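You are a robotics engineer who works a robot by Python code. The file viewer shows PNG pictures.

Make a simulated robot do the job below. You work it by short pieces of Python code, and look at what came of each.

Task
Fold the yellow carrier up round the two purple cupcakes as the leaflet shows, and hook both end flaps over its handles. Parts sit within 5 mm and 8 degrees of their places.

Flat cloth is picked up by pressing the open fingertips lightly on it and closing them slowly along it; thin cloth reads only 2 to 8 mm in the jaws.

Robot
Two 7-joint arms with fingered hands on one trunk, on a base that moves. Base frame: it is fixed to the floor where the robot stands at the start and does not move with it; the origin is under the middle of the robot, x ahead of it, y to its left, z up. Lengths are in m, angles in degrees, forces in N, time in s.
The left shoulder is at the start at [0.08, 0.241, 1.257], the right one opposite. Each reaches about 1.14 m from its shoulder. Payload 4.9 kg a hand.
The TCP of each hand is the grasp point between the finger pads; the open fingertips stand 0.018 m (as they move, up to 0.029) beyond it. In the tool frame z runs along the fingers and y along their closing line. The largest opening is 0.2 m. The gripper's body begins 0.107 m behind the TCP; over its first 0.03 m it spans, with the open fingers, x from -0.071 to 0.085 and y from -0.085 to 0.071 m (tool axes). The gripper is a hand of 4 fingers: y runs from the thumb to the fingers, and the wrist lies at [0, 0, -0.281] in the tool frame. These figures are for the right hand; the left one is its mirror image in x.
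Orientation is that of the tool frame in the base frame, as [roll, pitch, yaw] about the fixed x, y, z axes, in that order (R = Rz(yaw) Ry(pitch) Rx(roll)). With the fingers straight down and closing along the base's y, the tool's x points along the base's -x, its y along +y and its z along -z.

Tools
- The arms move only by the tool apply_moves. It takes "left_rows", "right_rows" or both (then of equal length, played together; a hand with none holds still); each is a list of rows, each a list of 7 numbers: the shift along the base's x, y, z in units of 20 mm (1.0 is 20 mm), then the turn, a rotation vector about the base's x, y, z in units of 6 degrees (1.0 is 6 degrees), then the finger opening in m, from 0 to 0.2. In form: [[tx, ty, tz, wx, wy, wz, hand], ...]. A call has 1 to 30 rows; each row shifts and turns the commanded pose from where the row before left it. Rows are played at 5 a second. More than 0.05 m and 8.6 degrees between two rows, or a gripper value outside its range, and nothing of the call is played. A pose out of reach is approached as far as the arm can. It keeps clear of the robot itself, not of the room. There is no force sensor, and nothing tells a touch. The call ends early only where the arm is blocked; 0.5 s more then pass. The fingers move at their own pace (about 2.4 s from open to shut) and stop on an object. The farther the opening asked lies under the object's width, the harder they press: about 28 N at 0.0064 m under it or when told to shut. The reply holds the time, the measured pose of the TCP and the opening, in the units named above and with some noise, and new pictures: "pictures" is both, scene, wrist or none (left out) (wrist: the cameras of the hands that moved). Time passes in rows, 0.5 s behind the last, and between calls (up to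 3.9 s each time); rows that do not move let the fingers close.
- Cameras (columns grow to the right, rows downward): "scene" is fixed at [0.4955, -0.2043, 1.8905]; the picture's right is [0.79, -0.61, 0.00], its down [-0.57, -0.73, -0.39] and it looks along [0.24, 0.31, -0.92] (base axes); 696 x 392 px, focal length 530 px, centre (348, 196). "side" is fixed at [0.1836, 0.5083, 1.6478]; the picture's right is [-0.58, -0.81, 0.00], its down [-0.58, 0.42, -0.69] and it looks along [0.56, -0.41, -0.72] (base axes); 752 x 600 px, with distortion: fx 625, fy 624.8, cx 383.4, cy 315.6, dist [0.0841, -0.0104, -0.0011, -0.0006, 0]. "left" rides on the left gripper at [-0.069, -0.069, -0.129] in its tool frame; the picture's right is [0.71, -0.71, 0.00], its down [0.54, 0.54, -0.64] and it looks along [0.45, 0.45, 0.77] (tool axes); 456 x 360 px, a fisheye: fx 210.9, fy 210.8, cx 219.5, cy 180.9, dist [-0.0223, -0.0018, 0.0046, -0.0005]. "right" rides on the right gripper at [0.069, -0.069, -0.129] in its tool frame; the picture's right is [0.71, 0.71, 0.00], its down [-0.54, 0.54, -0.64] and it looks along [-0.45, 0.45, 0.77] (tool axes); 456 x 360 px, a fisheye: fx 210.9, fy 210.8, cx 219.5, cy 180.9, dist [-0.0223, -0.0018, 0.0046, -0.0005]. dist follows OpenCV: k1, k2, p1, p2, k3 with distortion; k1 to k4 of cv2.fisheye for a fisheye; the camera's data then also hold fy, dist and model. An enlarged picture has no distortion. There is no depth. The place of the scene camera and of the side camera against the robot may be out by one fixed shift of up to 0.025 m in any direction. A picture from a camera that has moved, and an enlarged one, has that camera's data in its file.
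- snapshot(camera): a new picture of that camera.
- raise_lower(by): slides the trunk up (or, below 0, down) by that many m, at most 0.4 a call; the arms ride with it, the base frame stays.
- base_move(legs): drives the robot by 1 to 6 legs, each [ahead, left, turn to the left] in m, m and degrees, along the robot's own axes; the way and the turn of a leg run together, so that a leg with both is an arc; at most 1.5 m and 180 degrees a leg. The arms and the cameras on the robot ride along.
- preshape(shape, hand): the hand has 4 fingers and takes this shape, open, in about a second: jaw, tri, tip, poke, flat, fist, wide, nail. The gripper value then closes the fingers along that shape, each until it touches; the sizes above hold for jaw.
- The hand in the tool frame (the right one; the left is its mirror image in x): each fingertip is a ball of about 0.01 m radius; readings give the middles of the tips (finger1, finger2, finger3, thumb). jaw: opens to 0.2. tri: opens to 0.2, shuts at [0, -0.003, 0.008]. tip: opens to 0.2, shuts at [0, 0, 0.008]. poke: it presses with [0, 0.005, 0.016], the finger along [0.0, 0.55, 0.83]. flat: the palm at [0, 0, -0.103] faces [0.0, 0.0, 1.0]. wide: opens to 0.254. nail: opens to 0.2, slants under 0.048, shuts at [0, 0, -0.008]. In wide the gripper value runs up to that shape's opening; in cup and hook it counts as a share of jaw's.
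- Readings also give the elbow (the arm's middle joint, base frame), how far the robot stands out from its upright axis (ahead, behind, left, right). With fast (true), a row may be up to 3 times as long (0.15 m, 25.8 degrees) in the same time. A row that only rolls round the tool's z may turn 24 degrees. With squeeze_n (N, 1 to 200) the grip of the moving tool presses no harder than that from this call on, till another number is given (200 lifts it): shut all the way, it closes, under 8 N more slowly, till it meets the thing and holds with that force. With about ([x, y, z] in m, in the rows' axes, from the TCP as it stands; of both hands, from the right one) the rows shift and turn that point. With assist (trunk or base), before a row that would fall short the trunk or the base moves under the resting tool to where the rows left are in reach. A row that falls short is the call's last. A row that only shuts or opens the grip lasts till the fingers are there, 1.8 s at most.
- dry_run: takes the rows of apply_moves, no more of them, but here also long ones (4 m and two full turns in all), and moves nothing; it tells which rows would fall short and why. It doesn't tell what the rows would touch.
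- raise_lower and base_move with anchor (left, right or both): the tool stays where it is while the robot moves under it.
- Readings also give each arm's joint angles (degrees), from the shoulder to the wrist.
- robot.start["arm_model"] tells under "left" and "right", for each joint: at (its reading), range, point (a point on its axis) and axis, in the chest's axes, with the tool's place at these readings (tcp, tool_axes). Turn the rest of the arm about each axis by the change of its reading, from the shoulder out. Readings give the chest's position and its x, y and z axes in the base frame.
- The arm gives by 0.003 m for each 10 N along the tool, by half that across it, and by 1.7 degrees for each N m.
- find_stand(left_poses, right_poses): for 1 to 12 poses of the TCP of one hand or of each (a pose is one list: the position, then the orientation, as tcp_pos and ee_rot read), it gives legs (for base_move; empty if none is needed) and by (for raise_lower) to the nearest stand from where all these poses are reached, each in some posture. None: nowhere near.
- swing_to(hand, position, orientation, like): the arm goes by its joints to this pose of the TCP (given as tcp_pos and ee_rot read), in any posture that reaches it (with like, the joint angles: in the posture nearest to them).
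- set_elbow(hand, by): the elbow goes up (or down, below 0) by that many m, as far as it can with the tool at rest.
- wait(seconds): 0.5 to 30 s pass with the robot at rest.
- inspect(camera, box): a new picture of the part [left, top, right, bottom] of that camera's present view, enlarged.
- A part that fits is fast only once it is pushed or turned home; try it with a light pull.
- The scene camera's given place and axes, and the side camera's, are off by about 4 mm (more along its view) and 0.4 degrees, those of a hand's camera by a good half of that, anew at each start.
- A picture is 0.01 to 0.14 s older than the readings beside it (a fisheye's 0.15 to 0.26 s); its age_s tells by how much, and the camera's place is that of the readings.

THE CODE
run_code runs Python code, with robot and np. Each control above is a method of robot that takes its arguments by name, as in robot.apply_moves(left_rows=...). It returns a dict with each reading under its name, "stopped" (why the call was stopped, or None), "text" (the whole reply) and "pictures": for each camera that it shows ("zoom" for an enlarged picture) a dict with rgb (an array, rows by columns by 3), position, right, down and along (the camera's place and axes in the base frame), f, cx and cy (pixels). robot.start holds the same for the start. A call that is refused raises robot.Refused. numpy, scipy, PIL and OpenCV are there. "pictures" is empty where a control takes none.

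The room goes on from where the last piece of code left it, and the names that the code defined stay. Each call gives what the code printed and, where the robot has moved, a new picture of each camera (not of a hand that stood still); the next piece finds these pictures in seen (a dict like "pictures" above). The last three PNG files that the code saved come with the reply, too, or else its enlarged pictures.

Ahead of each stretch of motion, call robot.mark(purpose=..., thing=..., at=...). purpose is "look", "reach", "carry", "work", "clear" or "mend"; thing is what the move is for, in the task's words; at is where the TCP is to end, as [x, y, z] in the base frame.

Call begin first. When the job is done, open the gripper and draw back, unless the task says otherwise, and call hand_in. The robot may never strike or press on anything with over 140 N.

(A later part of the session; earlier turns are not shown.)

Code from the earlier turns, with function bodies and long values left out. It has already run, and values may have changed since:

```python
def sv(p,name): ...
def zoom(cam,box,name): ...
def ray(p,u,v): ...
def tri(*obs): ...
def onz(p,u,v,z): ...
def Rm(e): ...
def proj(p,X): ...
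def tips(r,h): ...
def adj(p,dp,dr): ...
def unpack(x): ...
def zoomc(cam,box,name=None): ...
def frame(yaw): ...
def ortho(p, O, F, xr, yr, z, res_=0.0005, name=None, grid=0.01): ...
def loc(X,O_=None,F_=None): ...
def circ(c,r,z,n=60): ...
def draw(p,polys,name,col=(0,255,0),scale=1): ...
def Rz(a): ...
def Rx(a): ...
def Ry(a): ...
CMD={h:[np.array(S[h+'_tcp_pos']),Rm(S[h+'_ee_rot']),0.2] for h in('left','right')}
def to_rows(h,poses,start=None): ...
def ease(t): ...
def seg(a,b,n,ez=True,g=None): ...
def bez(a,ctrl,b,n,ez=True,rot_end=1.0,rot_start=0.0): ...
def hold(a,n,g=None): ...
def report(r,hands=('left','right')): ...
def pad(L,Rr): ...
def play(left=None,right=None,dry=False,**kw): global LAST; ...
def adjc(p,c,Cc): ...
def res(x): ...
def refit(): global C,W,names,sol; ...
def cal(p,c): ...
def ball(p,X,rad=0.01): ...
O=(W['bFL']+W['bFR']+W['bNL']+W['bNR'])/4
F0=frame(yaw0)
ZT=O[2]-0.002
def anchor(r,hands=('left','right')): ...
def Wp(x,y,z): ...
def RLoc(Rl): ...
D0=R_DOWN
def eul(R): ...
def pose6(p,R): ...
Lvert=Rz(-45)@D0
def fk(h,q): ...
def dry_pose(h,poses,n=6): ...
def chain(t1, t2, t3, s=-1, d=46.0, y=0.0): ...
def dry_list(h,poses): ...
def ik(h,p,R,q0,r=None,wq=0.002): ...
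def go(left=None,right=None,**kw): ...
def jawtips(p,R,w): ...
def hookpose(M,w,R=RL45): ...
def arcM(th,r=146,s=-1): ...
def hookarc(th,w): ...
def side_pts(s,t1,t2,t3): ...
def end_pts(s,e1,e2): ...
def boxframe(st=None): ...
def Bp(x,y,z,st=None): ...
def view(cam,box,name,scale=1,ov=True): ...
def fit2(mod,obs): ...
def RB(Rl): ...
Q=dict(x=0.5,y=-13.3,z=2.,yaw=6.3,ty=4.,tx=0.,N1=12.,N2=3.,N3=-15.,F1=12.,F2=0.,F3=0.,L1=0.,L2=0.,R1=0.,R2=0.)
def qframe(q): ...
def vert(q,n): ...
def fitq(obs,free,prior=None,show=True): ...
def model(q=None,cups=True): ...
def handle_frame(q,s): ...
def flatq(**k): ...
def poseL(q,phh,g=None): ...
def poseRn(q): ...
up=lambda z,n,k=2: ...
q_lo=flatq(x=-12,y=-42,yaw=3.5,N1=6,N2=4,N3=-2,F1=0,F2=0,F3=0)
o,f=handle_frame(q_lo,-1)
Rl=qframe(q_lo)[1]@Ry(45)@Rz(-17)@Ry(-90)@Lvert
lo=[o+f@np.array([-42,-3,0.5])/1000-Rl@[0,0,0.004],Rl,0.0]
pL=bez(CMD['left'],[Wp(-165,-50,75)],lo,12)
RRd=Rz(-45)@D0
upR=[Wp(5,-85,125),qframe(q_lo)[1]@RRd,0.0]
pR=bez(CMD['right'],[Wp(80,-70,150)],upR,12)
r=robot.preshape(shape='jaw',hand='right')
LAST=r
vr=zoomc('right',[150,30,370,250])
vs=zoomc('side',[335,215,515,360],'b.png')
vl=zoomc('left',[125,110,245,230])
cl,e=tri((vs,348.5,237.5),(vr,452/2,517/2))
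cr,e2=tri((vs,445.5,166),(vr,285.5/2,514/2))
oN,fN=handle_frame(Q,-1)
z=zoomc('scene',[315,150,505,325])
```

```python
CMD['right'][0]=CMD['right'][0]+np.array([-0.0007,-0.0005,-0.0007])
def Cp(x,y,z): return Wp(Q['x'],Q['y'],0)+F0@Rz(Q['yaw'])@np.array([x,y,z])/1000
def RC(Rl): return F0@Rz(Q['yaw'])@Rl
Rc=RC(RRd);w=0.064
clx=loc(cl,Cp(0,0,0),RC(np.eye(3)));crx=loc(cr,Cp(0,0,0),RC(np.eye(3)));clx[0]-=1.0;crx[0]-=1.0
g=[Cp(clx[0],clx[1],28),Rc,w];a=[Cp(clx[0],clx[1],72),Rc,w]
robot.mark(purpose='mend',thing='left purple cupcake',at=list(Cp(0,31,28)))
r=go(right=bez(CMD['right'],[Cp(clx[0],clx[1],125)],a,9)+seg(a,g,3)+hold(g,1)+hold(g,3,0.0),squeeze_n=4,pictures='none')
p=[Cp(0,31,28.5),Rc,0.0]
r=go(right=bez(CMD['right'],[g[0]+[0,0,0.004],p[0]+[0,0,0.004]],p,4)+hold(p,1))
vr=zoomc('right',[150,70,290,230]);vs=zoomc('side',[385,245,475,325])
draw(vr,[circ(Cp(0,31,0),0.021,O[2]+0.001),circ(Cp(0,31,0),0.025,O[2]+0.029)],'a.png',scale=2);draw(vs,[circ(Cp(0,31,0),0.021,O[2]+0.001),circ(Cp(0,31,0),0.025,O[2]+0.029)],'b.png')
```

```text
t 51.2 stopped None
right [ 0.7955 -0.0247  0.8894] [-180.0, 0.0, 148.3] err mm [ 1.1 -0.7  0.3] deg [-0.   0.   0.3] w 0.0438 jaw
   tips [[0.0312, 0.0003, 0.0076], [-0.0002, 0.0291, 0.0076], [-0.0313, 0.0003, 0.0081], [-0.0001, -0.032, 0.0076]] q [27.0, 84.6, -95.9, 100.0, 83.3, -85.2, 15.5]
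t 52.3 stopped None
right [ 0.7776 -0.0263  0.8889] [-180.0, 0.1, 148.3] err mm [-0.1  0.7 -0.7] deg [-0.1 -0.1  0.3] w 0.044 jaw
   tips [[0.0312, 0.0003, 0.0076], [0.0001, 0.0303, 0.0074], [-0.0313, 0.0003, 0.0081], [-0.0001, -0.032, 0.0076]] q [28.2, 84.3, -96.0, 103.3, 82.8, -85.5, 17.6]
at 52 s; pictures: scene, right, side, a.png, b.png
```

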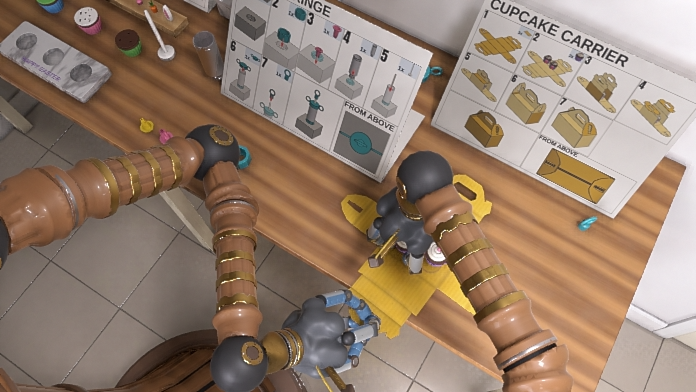

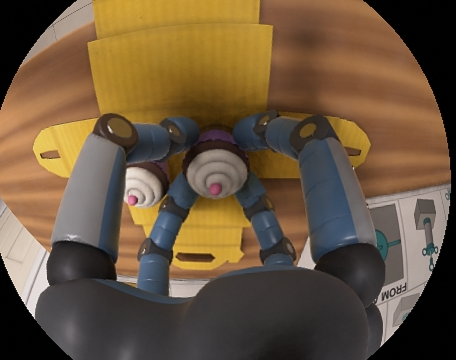

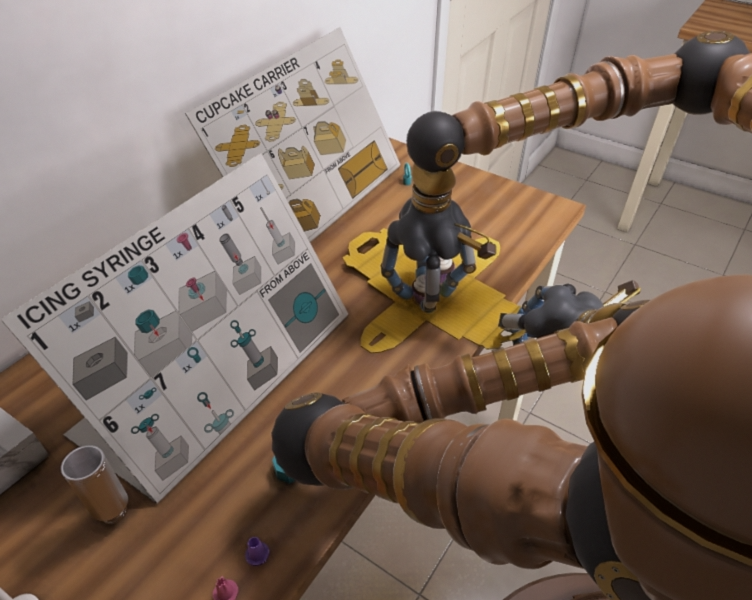

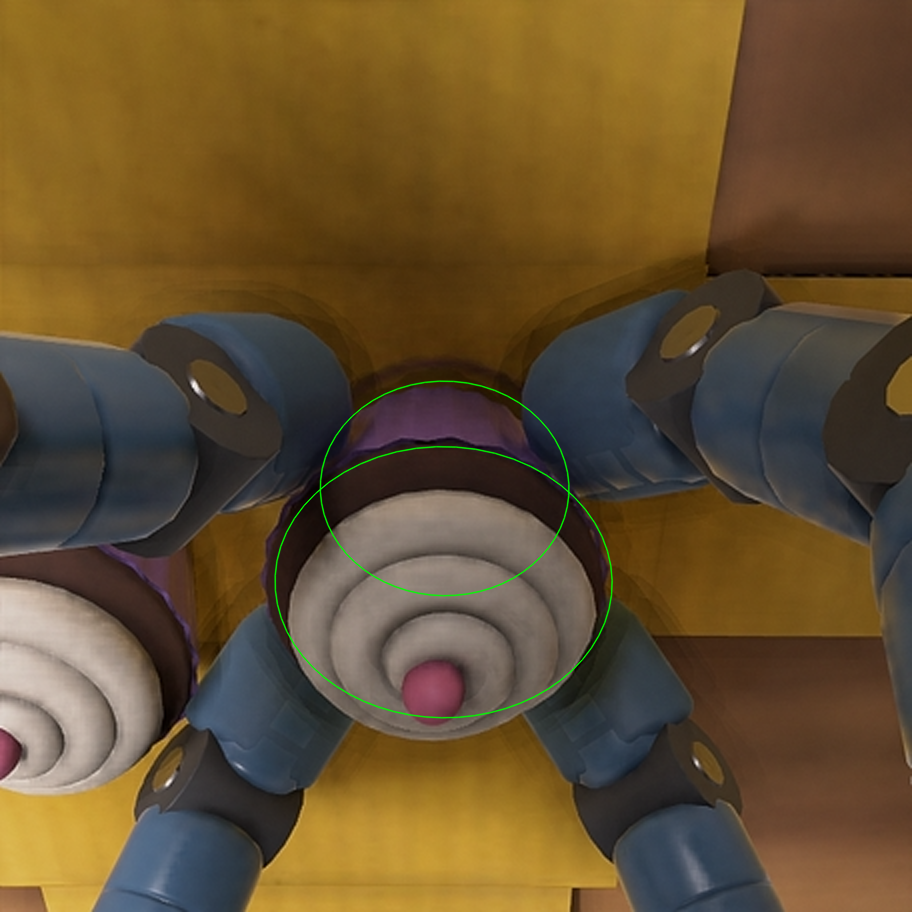

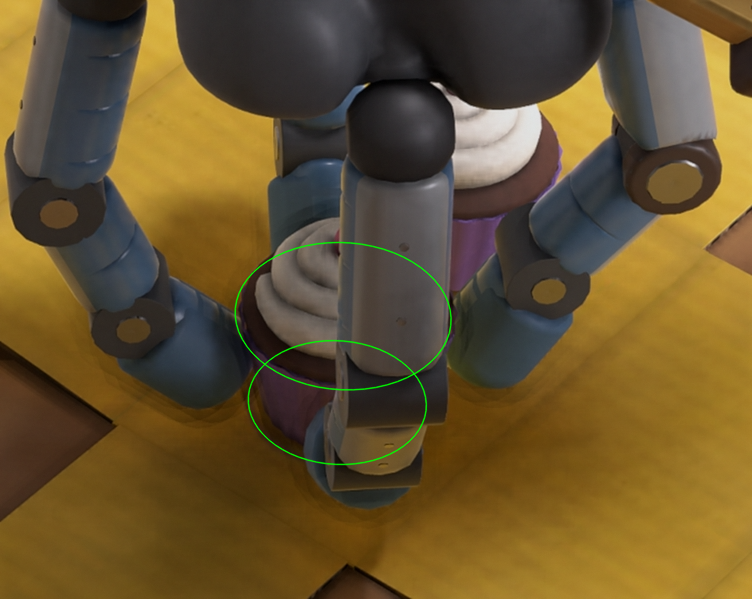

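```python
zb=O[2]+0.0005
def cl_(p,u,v,z): return loc(onz(p,u,v,z),Cp(0,0,0),RC(np.eye(3))).round(1)
print('hand cam: NA+',cl_(vr,707/2,272/2,zb),'end near edge',cl_(vr,880/2,278/2,zb),'end far edge',cl_(vr,760/2,636/2,zb),'ring',cl_(vr,440/2,358/2,zb),'cup foot',cl_(vr,437/2,388/2,zb),'rim',cl_(vr,437/2,438/2,zb+0.028),'cherry',cl_(vr,433/2,692/2,zb+0.0507))
print('side cam:',cl_(vs,349,565,zb),cl_(vs,117,424,zb),cl_(vs,707,249,zb))
print('tcp',loc(LAST['right_tcp_pos'],Cp(0,0,0),RC(np.eye(3))))
```

```text
hand cam: NA+ [-37.9  69.8   0.5] end near edge [-37.1  95.4   0.5] end far edge [31.  90.6  0.5] ring [-24.4  30.5   0.5] cup foot [-19.4  30.    0.5] rim [-25.8  30.3  28.5] cherry [-0.6 29.9 51.2]
side cam: [-35.   70.9   0.5] [34.7 70.4  0.5] [-34.9 -70.7   0.5]
tcp [ 0.0641 31.7302 27.8308]
at 52 s; pictures: none, as the robot has not moved
```

```python
p=[Cp(-1.2,31.3,26.8),Rc,0.0]
a1=[Cp(-1.2,31.3,70),Rc,w];g=[Cp(crx[0],crx[1],27),Rc,w];a2=[Cp(crx[0],crx[1],66),Rc,w]
r=go(right=seg(CMD['right'],p,1)+hold(p,2,w),pictures='none')
robot.mark(purpose='mend',thing='right purple cupcake',at=list(Cp(0,-31,27)))
r=go(right=bez(CMD['right'],[Cp(-1.2,31.3,88),Cp(-1.2,31.3,88),Cp(crx[0],crx[1],88),Cp(crx[0],crx[1],88)],g,10)+hold(g,1)+hold(g,3,0.0),pictures='none')
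p=[Cp(-1.0,-30.7,27),Rc,0.0]
r=go(right=bez(CMD['right'],[g[0]+[0,0,0.003],p[0]+[0,0,0.003]],p,4)+hold(p,1))
vr=zoomc('right',[150,70,310,230]);vs=zoomc('side',[385,235,485,325])
ov=[circ(Cp(0,y,0),r_,O[2]+z_) for y in(31,-31) for r_,z_ in((0.021,0),(0.025,0.028))]
draw(vr,ov,'a.png',scale=2);draw(vs,ov,'b.png')
```

```text
t 54.0 stopped None
right [ 0.7769 -0.0277  0.8873] [-180.0, 0.0, 148.3] err mm [ 0.4 -0.7 -0.6] deg [-0.   0.   0.3] w 0.0625 jaw
   tips [[0.041, -0.0003, 0.0083], [0.0002, 0.0428, 0.0092], [-0.0408, 0.0001, 0.0073], [-0.0004, -0.0407, 0.0081]] q [28.2, 84.2, -96.1, 103.3, 82.6, -85.5, 17.7]
t 57.9 stopped None
right [ 0.8068 -0.0861  0.8886] [-180.0, 0.0, 148.3] err mm [ 1.1 -0.3  0.5] deg [-0.   0.   0.3] w 0.0423 jaw
   tips [[0.031, 0.0, 0.0077], [0.0, 0.0319, 0.0078], [-0.031, -0.0009, 0.0078], [0.0002, -0.0302, 0.0083]] q [33.6, 85.0, -95.8, 101.7, 83.6, -85.4, 10.6]
t 59.0 stopped None
right [ 0.7903 -0.0881  0.8879] [-180.0, 0.1, 148.2] err mm [-0.4 -0.7 -0.2] deg [-0.1 -0.1  0.2] w 0.0428 jaw
   tips [[0.031, 0.0, 0.0077], [0.0, 0.0316, 0.0077], [-0.031, -0.0009, 0.0078], [0.0002, -0.0302, 0.0083]] q [34.7, 84.7, -96.0, 104.5, 83.0, -85.6, 12.4]
at 59 s; pictures: scene, right, side, a.png, b.png
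```

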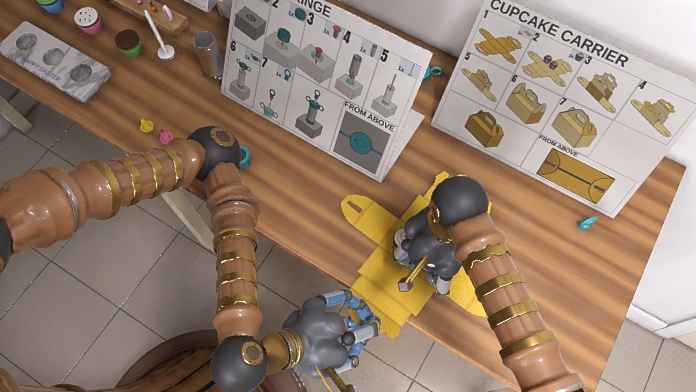

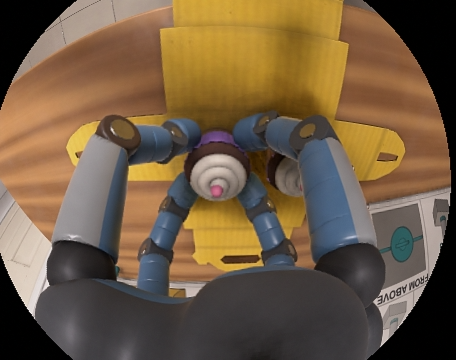

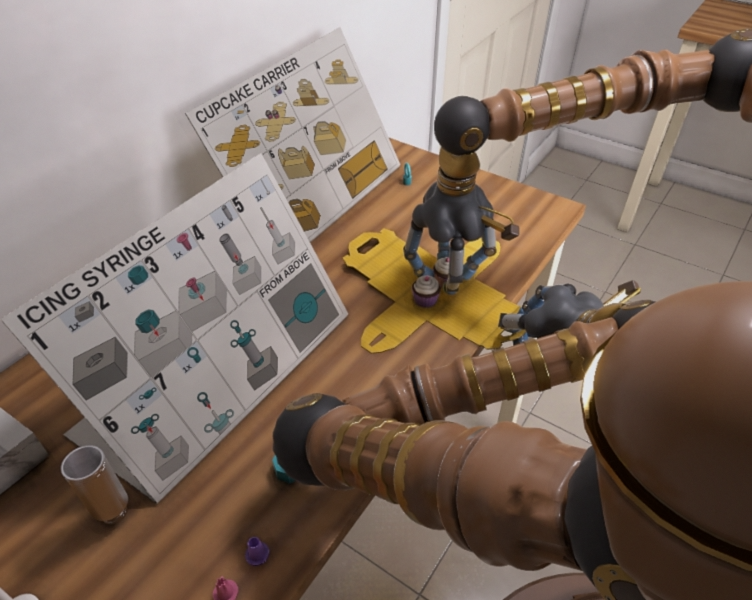

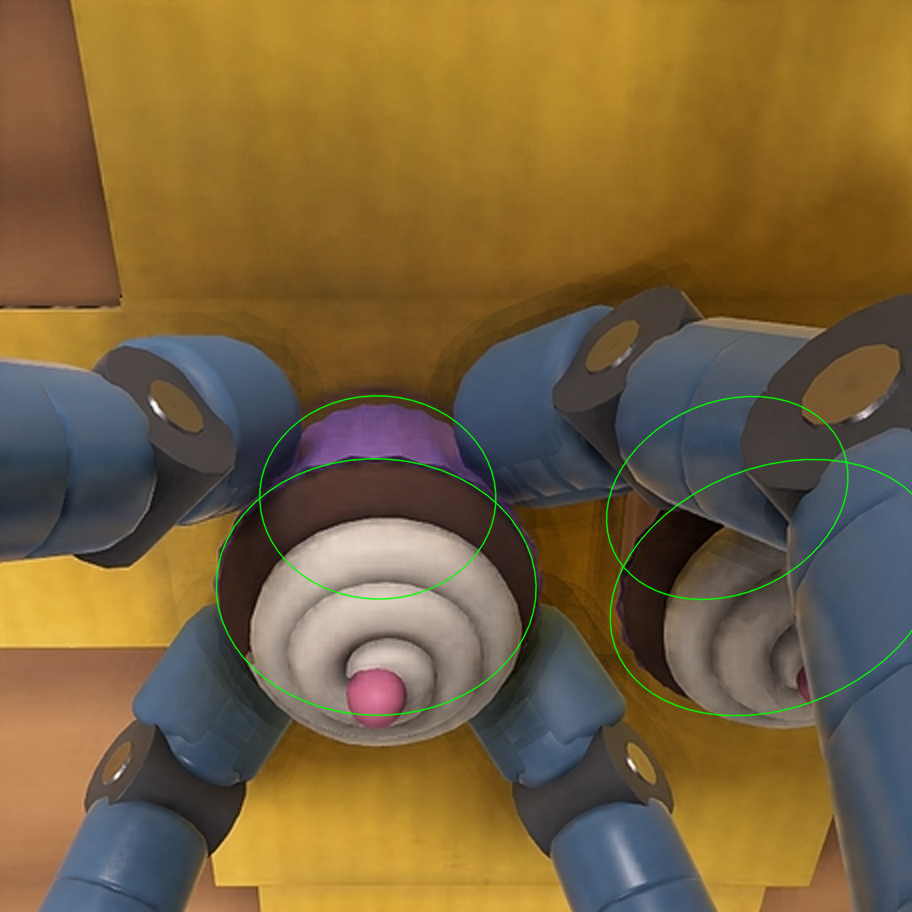

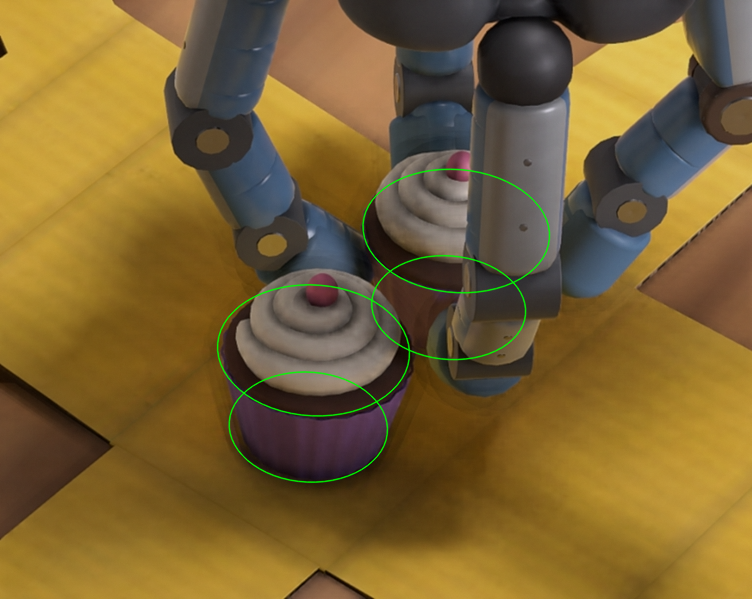

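```python
RRt=Rz(-135)@D0     # right hand, camera on the +y side
def lowpair(M,R,w):
    t=jawtips(np.zeros(3),R,w);return [M-t[np.argsort(t[:,2])[:2]].mean(0),R,w]
Rh=RC(Rx(35)@RRt)
holdR=lowpair(Cp(0,-127,8.0),Rh,0.05);preh=lowpair(Cp(0,-127,22),Rh,0.05)
p0=CMD['right'];up1=[Cp(-1,-33,62),Rc,w]
ps=hold(p0,2,w)+seg(p0,up1,2,ez=False)
ps+=bez(up1,[Cp(-1,-40,100),Cp(0,-112,95)],preh,14,rot_start=0.05,rot_end=0.95)+seg(preh,holdR,3)
for q in ps[2:]: print(loc(jawtips(*q),Cp(0,0,0),RC(np.eye(3))).round().tolist())
play(right=ps,dry=True);
```

```text
[[-31.0, -2.0, 36.0], [29.0, -2.0, 36.0], [29.0, -62.0, 36.0], [-31.0, -62.0, 36.0]]
[[-31.0, -3.0, 54.0], [29.0, -3.0, 54.0], [29.0, -63.0, 54.0], [-31.0, -63.0, 54.0]]
[[-25.0, -9.0, 59.0], [24.0, -10.0, 59.0], [23.0, -59.0, 58.0], [-26.0, -58.0, 59.0]]
[[-23.0, -10.0, 66.0], [26.0, -14.0, 64.0], [21.0, -64.0, 62.0], [-28.0, -59.0, 64.0]]
[[-20.0, -12.0, 73.0], [28.0, -21.0, 69.0], [18.0, -70.0, 66.0], [-31.0, -60.0, 70.0]]
[[-17.0, -15.0, 79.0], [30.0, -31.0, 73.0], [14.0, -78.0, 69.0], [-33.0, -62.0, 75.0]]
[[-12.0, -22.0, 84.0], [32.0, -43.0, 76.0], [9.0, -87.0, 70.0], [-35.0, -65.0, 79.0]]
[[-7.0, -30.0, 88.0], [33.0, -57.0, 76.0], [4.0, -97.0, 70.0], [-36.0, -69.0, 82.0]]
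[[-2.0, -39.0, 89.0], [33.0, -71.0, 74.0], [-2.0, -106.0, 68.0], [-36.0, -74.0, 83.0]]
[[4.0, -50.0, 88.0], [33.0, -86.0, 70.0], [-7.0, -114.0, 64.0], [-36.0, -78.0, 82.0]]
[[10.0, -60.0, 85.0], [32.0, -99.0, 64.0], [-12.0, -121.0, 59.0], [-34.0, -82.0, 79.0]]
[[14.0, -69.0, 79.0], [31.0, -109.0, 56.0], [-16.0, -126.0, 52.0], [-32.0, -85.0, 75.0]]
[[19.0, -76.0, 72.0], [29.0, -118.0, 47.0], [-20.0, -128.0, 44.0], [-30.0, -87.0, 69.0]]
[[22.0, -82.0, 64.0], [27.0, -123.0, 37.0], [-22.0, -128.0, 36.0], [-27.0, -87.0, 63.0]]
[[24.0, -86.0, 57.0], [25.0, -126.0, 29.0], [-24.0, -127.0, 28.0], [-25.0, -87.0, 57.0]]
[[25.0, -86.0, 50.0], [25.0, -127.0, 22.0], [-25.0, -127.0, 22.0], [-25.0, -86.0, 50.0]]
[[25.0, -86.0, 47.0], [25.0, -127.0, 18.0], [-25.0, -127.0, 18.0], [-25.0, -86.0, 47.0]]
[[25.0, -86.0, 40.0], [25.0, -127.0, 12.0], [-25.0, -127.0, 12.0], [-25.0, -86.0, 40.0]]
[[25.0, -86.0, 36.0], [25.0, -127.0, 8.0], [-25.0, -127.0, 8.0], [-25.0, -86.0, 36.0]]
right_rows 21 max step 0.0175 m 9.4 deg
every row is in reach
right fingertips at the last pose, as now bent (base frame): [[0.827, -0.138, 0.895], [0.835, -0.173, 0.87], [0.792, -0.183, 0.87], [0.785, -0.148, 0.895]]
at 59 s; pictures: scene, side
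```

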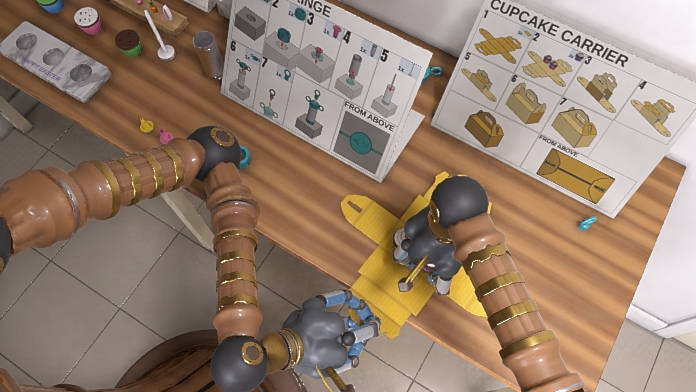

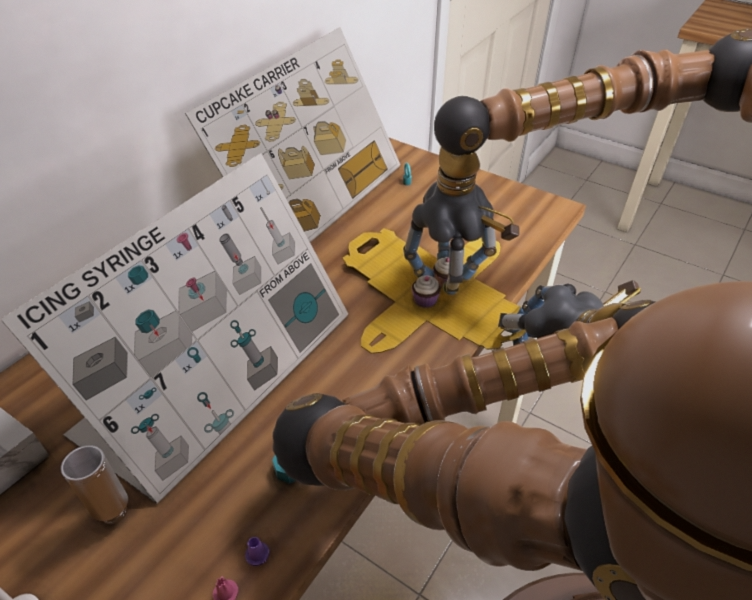

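```python
ps=hold(p0,2,w)+seg(p0,up1,2,ez=False)
arc=bez(up1,[Cp(-1,-40,100),Cp(0,-112,95)],preh,15,rot_start=0.0,rot_end=1.0)
for q in arc[:2]: q[2]=w
ps+=arc+seg(preh,holdR,3)
robot.mark(purpose='reach',thing='right end wall of the carrier, to hold it down',at=list(holdR[0]))
r=go(right=ps)
print(loc(tips(r,'right'),Cp(0,0,0),RC(np.eye(3))).round(1))
Q.update(z=0,ty=0,tx=0,N1=-1,F1=8)
vb=view('side',[335,200,545,370],'a.png');vr=view('right',[100,0,340,240],'b.png',2);va=view('scene',[330,160,510,340],'c.png',1.5)
```

```text
t 64.9 stopped None
right [ 0.8114 -0.1665  0.8921] [-153.5, -24.0, 52.3] err mm [ 1.6 -0.8  2.3] deg [ 0.1  0.1 -0. ] w 0.0498 jaw
   tips [[0.0347, -0.0007, 0.0075], [0.0009, 0.0325, 0.0071], [-0.0346, -0.0014, 0.0068], [-0.0002, -0.0354, 0.0074]] q [54.0, 72.4, -88.9, 95.1, 104.0, -76.6, 69.4]
[[  25.4  -87.7   39.3]
 [  25.  -126.7   12.3]
 [ -24.1 -127.8   12. ]
 [ -23.8  -87.9   39.3]]
at 65 s; pictures: scene, right, side, a.png, b.png, c.png
```

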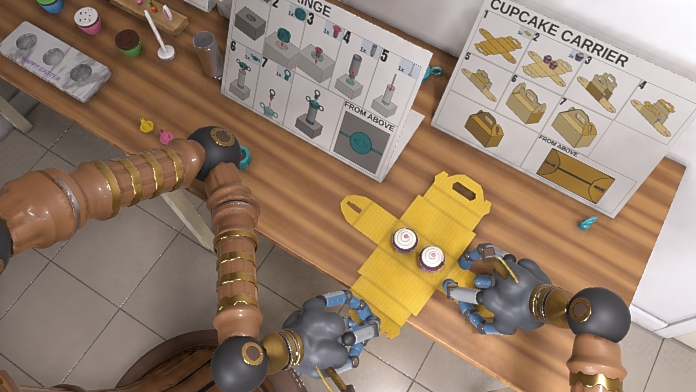

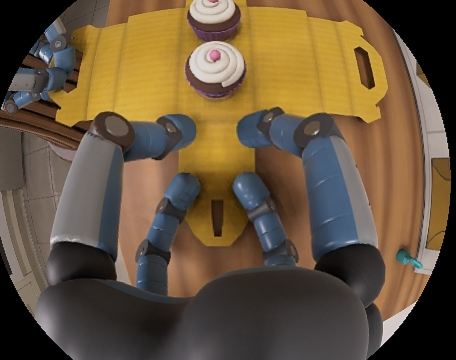

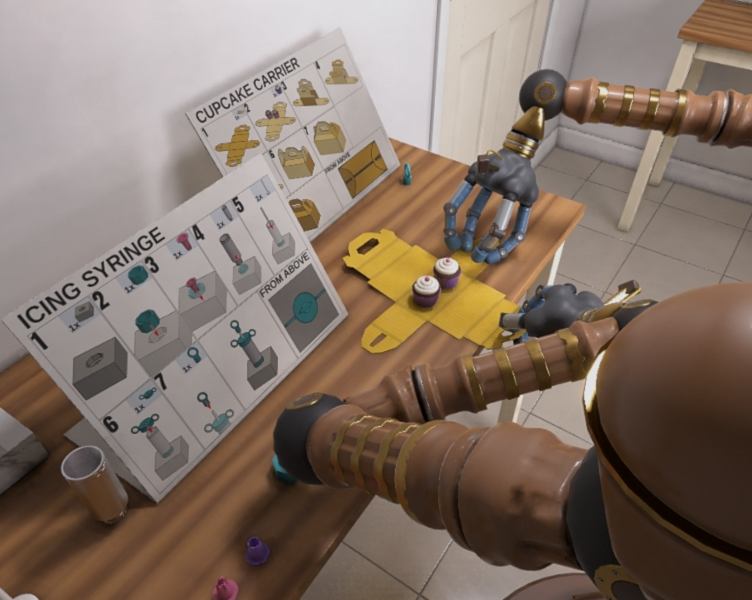

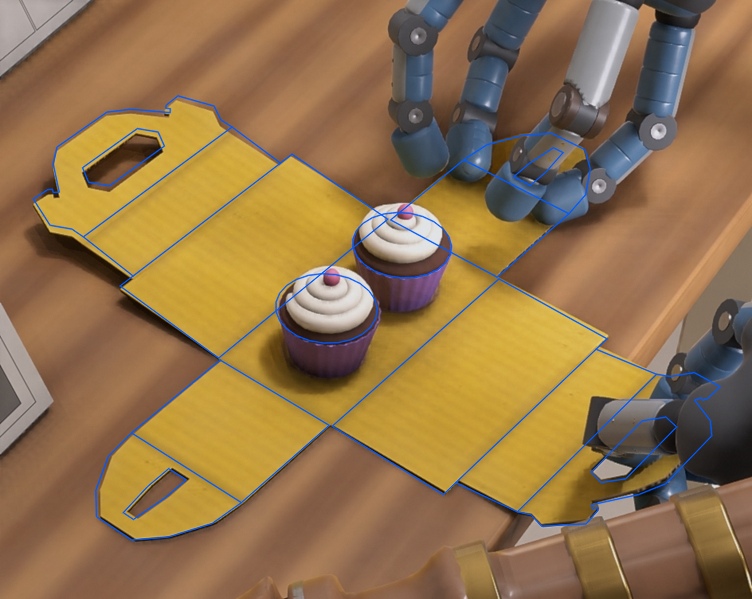

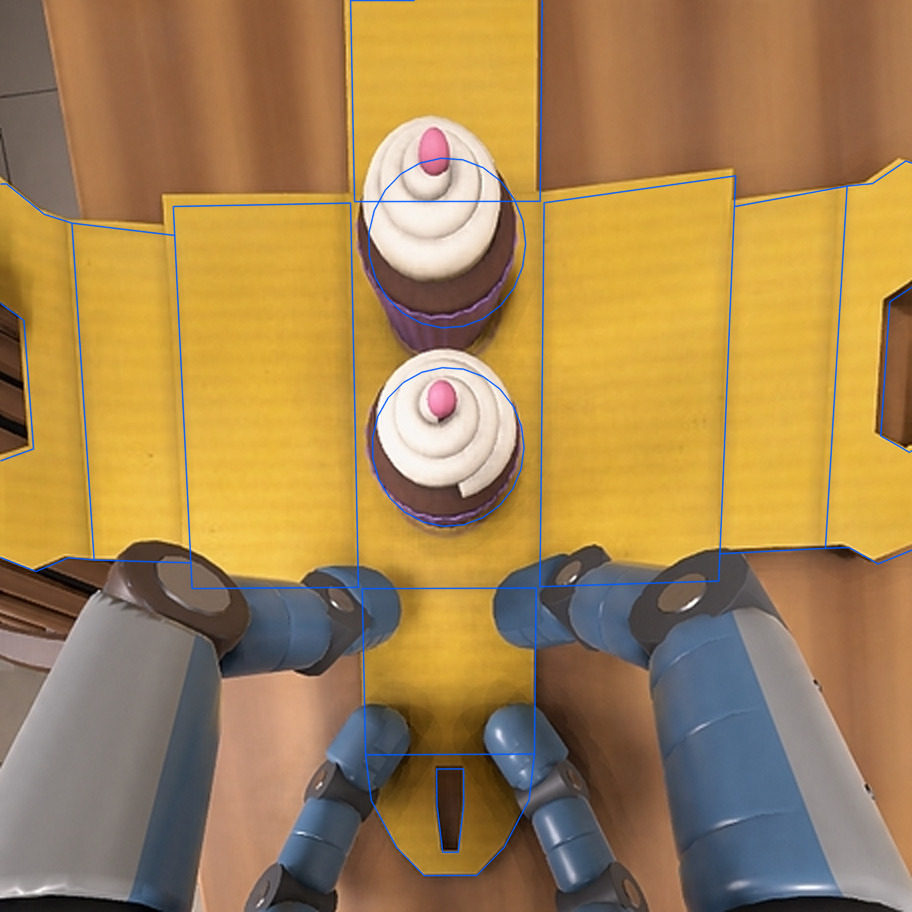

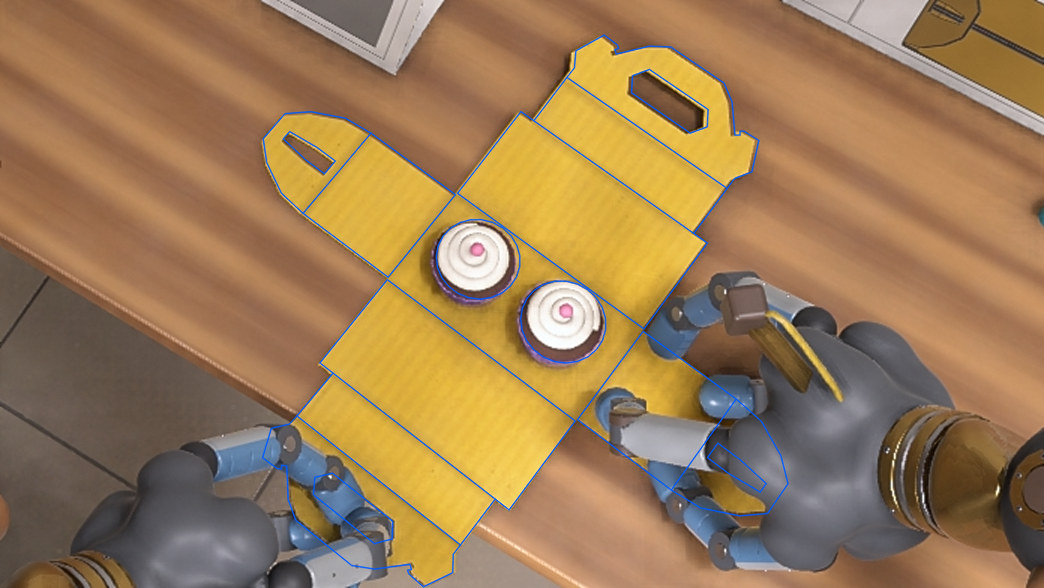

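```python
CMD['left'][0]=CMD['left'][0]+np.array([-0.0014,-0.0004,-0.0015])
oN,fN=handle_frame(Q,-1)
gN=loc(CMD['left'][0]+CMD['left'][1]@[0,0,0.004],oN,fN);print(gN)
gN=np.array([-39.5,-4.0,0.0])
RLrel=(F0@Rz(Q['yaw'])@Ry(45)).T@CMD['left'][1]
def track(keys,n):
    keys=np.array(keys,float);d=np.r_[0,np.cumsum(np.abs(np.diff(keys,axis=0)).max(1))];d/=d[-1]
    from scipy.interpolate import PchipInterpolator
    I=PchipInterpolator(d,keys);return [I(0.6*s+0.4*ease(s)) for s in np.arange(1,n+1)/n]
d0=CMD['left'][0]-poseL(flatq(),45)[0];print(d0*1000)
ks=track([(Q['N1'],Q['N2'],Q['N3'],45),(30,12,-12,60),(60,15,-8,78),(97,24,0,95)],16);pL=[]
for i,k in enumerate(ks):
    q=flatq(N1=k[0],N2=k[1],N3=k[2]);a=poseL(q,k[3]);a[0]=a[0]+d0*max(0,1-(i+1)/4);pL.append(a)
robot.mark(purpose='work',thing='near side wall of the carrier',at=list(pL[-1][0]))
r=go(pL,squeeze_n=24);Q.update(q);print(r['left_elbow'])
vb=view('side',[335,170,545,370],'a.png');vr=view('right',[100,0,340,200],'b.png',2);vl=view('left',[100,0,340,240],'c.png',2)
```

```text
[-39.7175  -4.5349   0.9581]
[ 0.3088 -0.4775  0.9633]
t 68.6 stopped None
left [ 0.7955 -0.0568  0.9979] [-163.2, 9.1, 149.7] err mm [-0.4  0.7  4. ] deg [-0.4  0.1  0.4] w 0.0213 jaw
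   tips [[-0.0105, 0.0021, 0.003], [0.0006, 0.0106, 0.0029], [0.011, -0.0004, 0.0035], [-0.0003, -0.0113, 0.0043]] q [22.6, 66.5, -65.0, 100.9, 76.8, -99.5, 128.5]
[0.6206, 0.369, 1.0912]
at 69 s; pictures: scene, left, side, a.png, b.png, c.png
```

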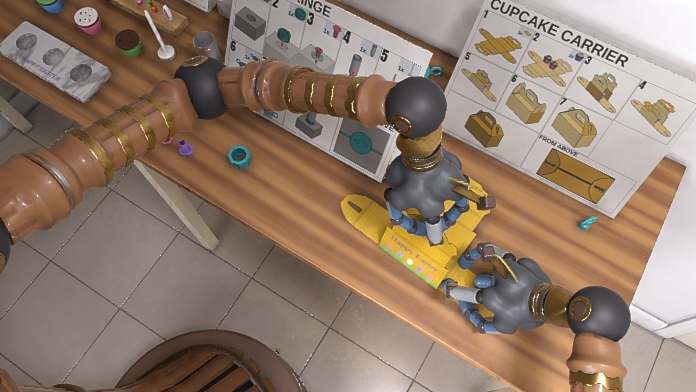

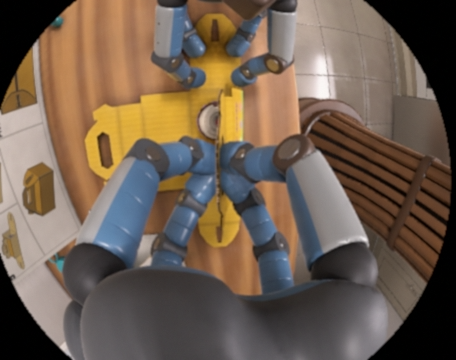

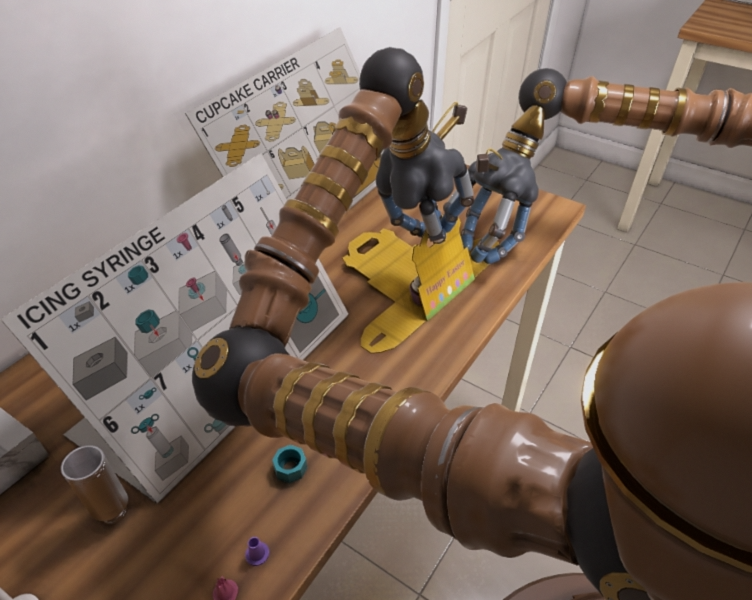

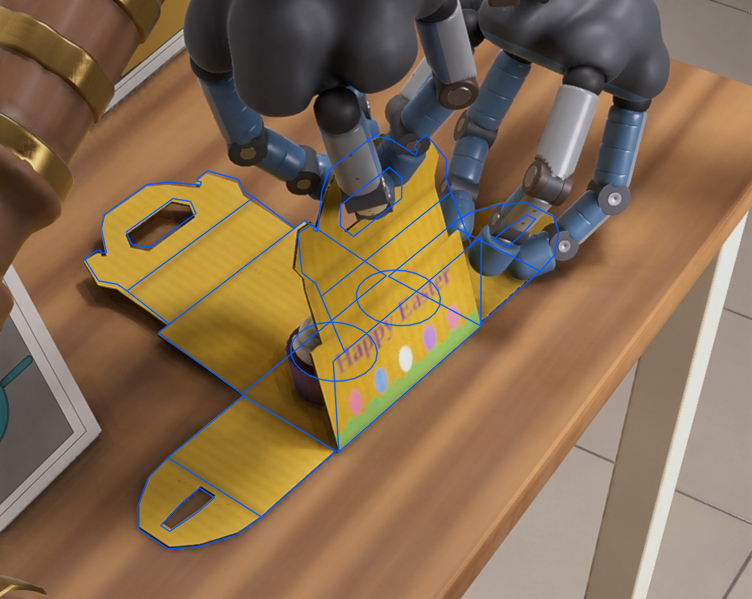

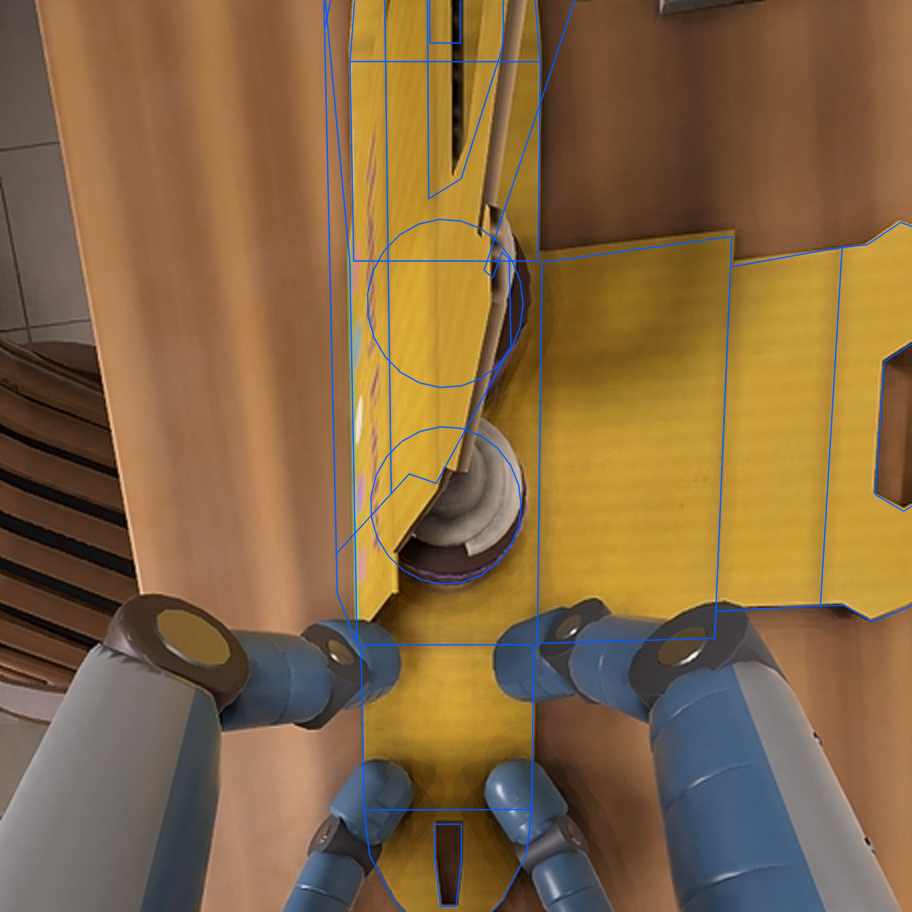

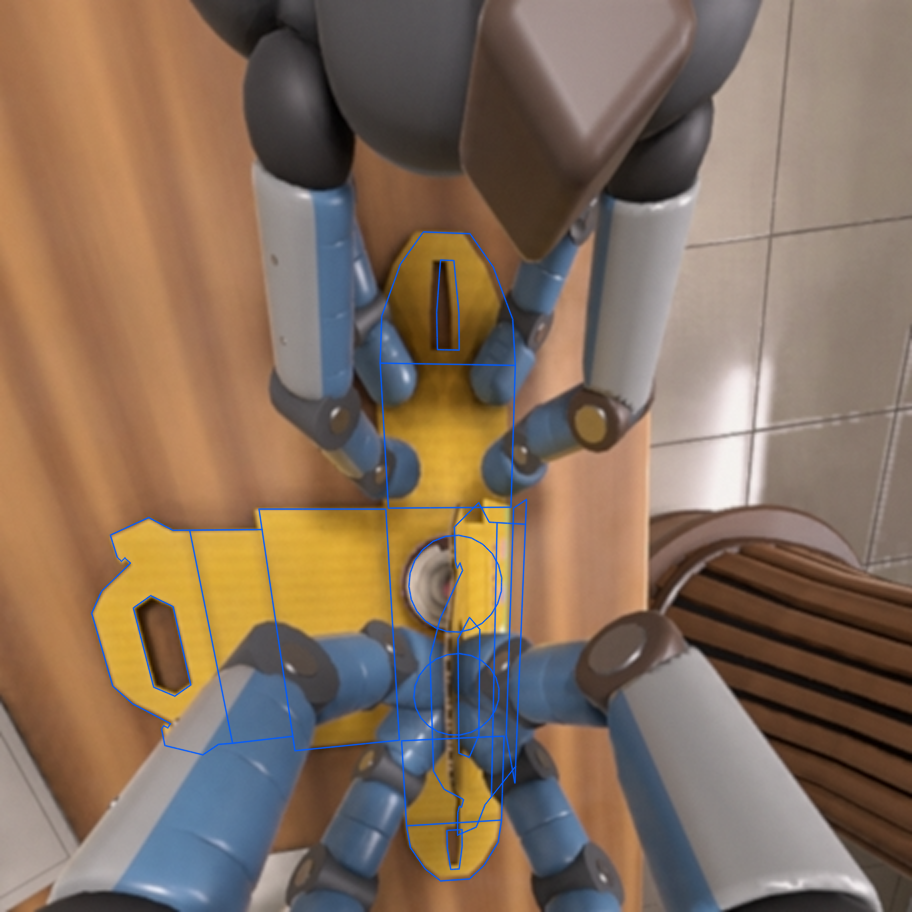

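```python
vs=zoomc('side',[395,210,495,330],'a.png');vr2=zoomc('right',[170,30,270,150]);up(vr2,'b.png');vc=zoomc('scene',[365,200,475,300],'c.png');sv(vs,'a.png');sv(vc,'c.png')
```

```text
at 69 s; pictures: b.png, a.png, c.png
```

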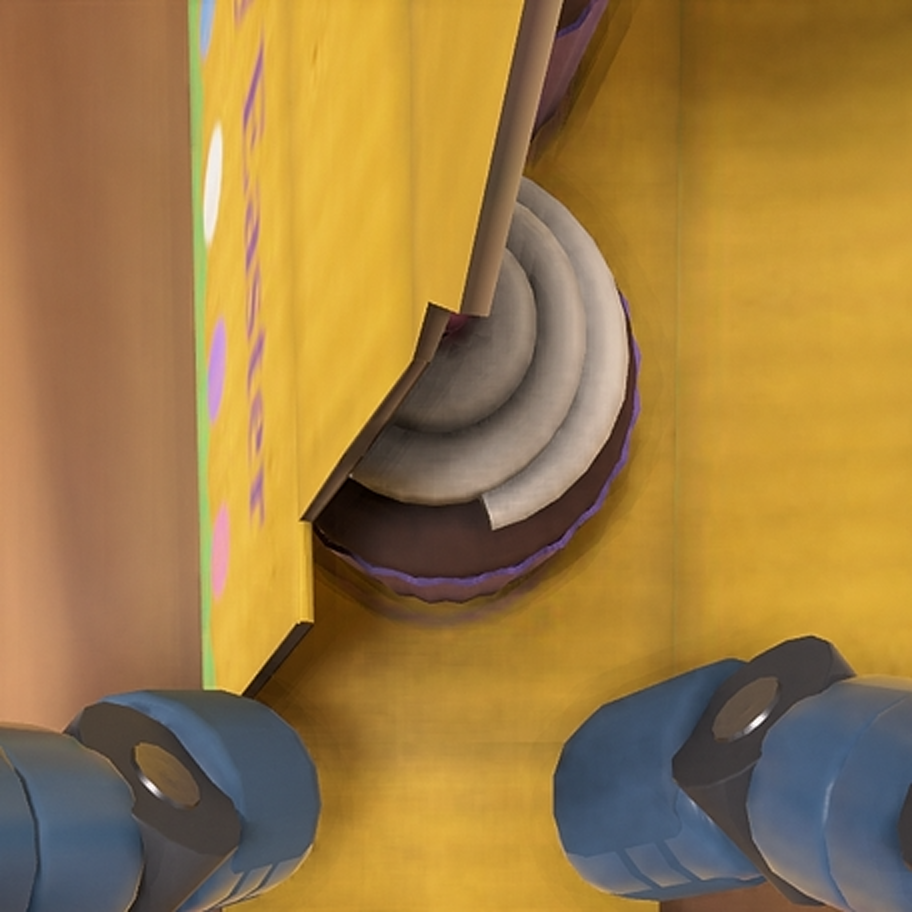

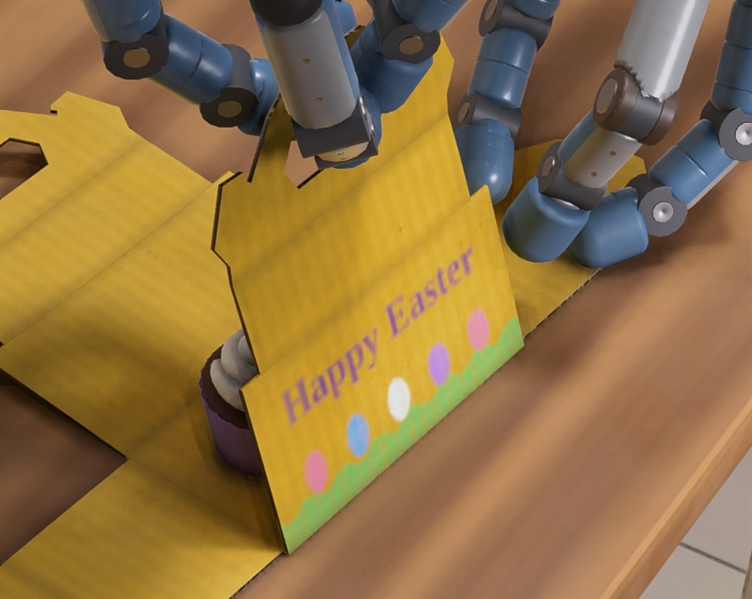

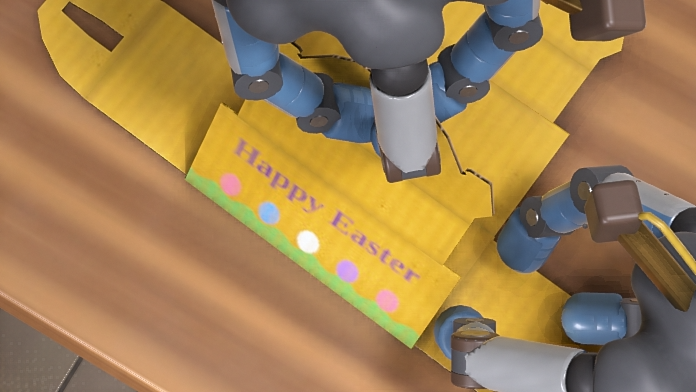

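```python
fitq([(vs,1,{'NA+':(287,552),'NA-':(522,343),'NB+':(242,389),'NB-':(486,185),'Nb+':(258,375),'Nk+':(228,266),'Ne+':(212,248),'NE+':(219,186),'Nn+':(250,181),'Ne-':(453,62),'FA+':(125,459)}),
(vc,1,{'NA+':(187,178),'NA-':(413,347),'NB+':(222,103),'NB-':(458,275),'Nb-':(445,264),'Nk-':(475,219),'Ne-':(492,215),'NE-':(490,183),'FB-':(569,134)}),
(vr2,2,{'NB-':(308,622),'Nb-':(308,520),'Nk-':(437,305),'Ne-':(476,314)})],['x','y','z','yaw','ty','N1','N2','N3'])
oN,fN=handle_frame(Q,-1);print('left tips in handle frame',loc(tips(LAST,'left'),oN,fN).round(1),(fN.T@CMD['left'][1])[:,2],loc(CMD['left'][0]+CMD['left'][1]@[0,0,0.004],oN,fN))
```

```text
{'x': -18.3, 'y': -36.5, 'z': -0.2, 'yaw': 5.0, 'ty': 0.8, 'tx': 0, 'N1': 109.7, 'N2': -0.4, 'N3': 5.8, 'F1': 8, 'F2': 3.3, 'F3': 5.9, 'L1': 0.0, 'L2': 0.0, 'R1': 0.0, 'R2': 0.0}
  res {'NA+': [-0.3, 0.5], 'NA-': [-0.1, 0.5], 'NB+': [-0.6, 0.4], 'NB-': [0.0, 0.2], 'Nb+': [0.3, -0.1], 'Nk+': [0.9, -0.7], 'Ne+': [0.7, -0.3], 'NE+': [0.4, -0.8], 'Nn+': [-0.3, -0.6], 'Ne-': [0.4, -1.4], 'FA+': [-0.1, 0.1]}
  res {'NA+': [-1.0, -0.5], 'NA-': [-1.0, -0.4], 'NB+': [-0.9, -0.4], 'NB-': [0.5, 1.1], 'Nb-': [-1.7, 0.2], 'Nk-': [-0.8, -0.9], 'Ne-': [-0.3, -0.1], 'NE-': [0.1, 0.2], 'FB-': [-0.3, -0.3]}
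  res {'NB-': [0.4, 0.7], 'Nb-': [0.3, 1.1], 'Nk-': [0.5, 0.3], 'Ne-': [0.4, 0.6]}
left tips in handle frame [[-44.   -9.2   9.2]
 [-39.6   4.    8.2]
 [-36.7   3.6  -6.6]
 [-40.8 -11.6  -7.2]] [ 0.9399 -0.3076  0.1484] [-36.028   -4.5171   2.124 ]
at 69 s; pictures: none, as the robot has not moved
```

```python
Q.update(z=0,ty=0);gN=np.array([-40.2,-4.0,1.0])
d0=CMD['left'][0]-poseL(flatq(),95)[0];print(d0*1000)
ks=track([(109.7,-0.4,5.8,95),(96,2,-6,106),(82,8,-10,109),(77,25,-6,114),(81,43,12,110)],11);pL=[]
for i,k in enumerate(ks):
    q=flatq(N1=k[0],N2=k[1],N3=k[2]);a=poseL(q,k[3]);a[0]=a[0]+d0*max(0.2,1-(i+1)/2.5);pL.append(a)
robot.mark(purpose='work',thing='near roof panel of the carrier',at=list(pL[-1][0]))
r=go(pL);Q.update(q);print(r['left_elbow'])
vs=view('side',[385,200,505,335],'a.png');vr=view('right',[130,0,300,170],'b.png',2);vc=view('scene',[355,195,485,305],'c.png')
```

```text
[ 1.9067 -0.0855 -4.6192]
t 71.3 stopped None
left [ 0.7757 -0.0618  0.9984] [-153.0, -2.1, 150.1] err mm [-0.9 -0.2  3.9] deg [-0.1  0.3  0.1] w 0.0212 jaw
   tips [[-0.0105, 0.0021, 0.003], [0.0006, 0.0106, 0.0029], [0.0112, -0.0012, 0.0033], [-0.0003, -0.0113, 0.0043]] q [21.4, 66.9, -64.5, 92.8, 90.1, -100.6, 128.7]
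[0.6214, 0.3588, 1.0944]
at 71 s; pictures: scene, left, side, a.png, b.png, c.png
```

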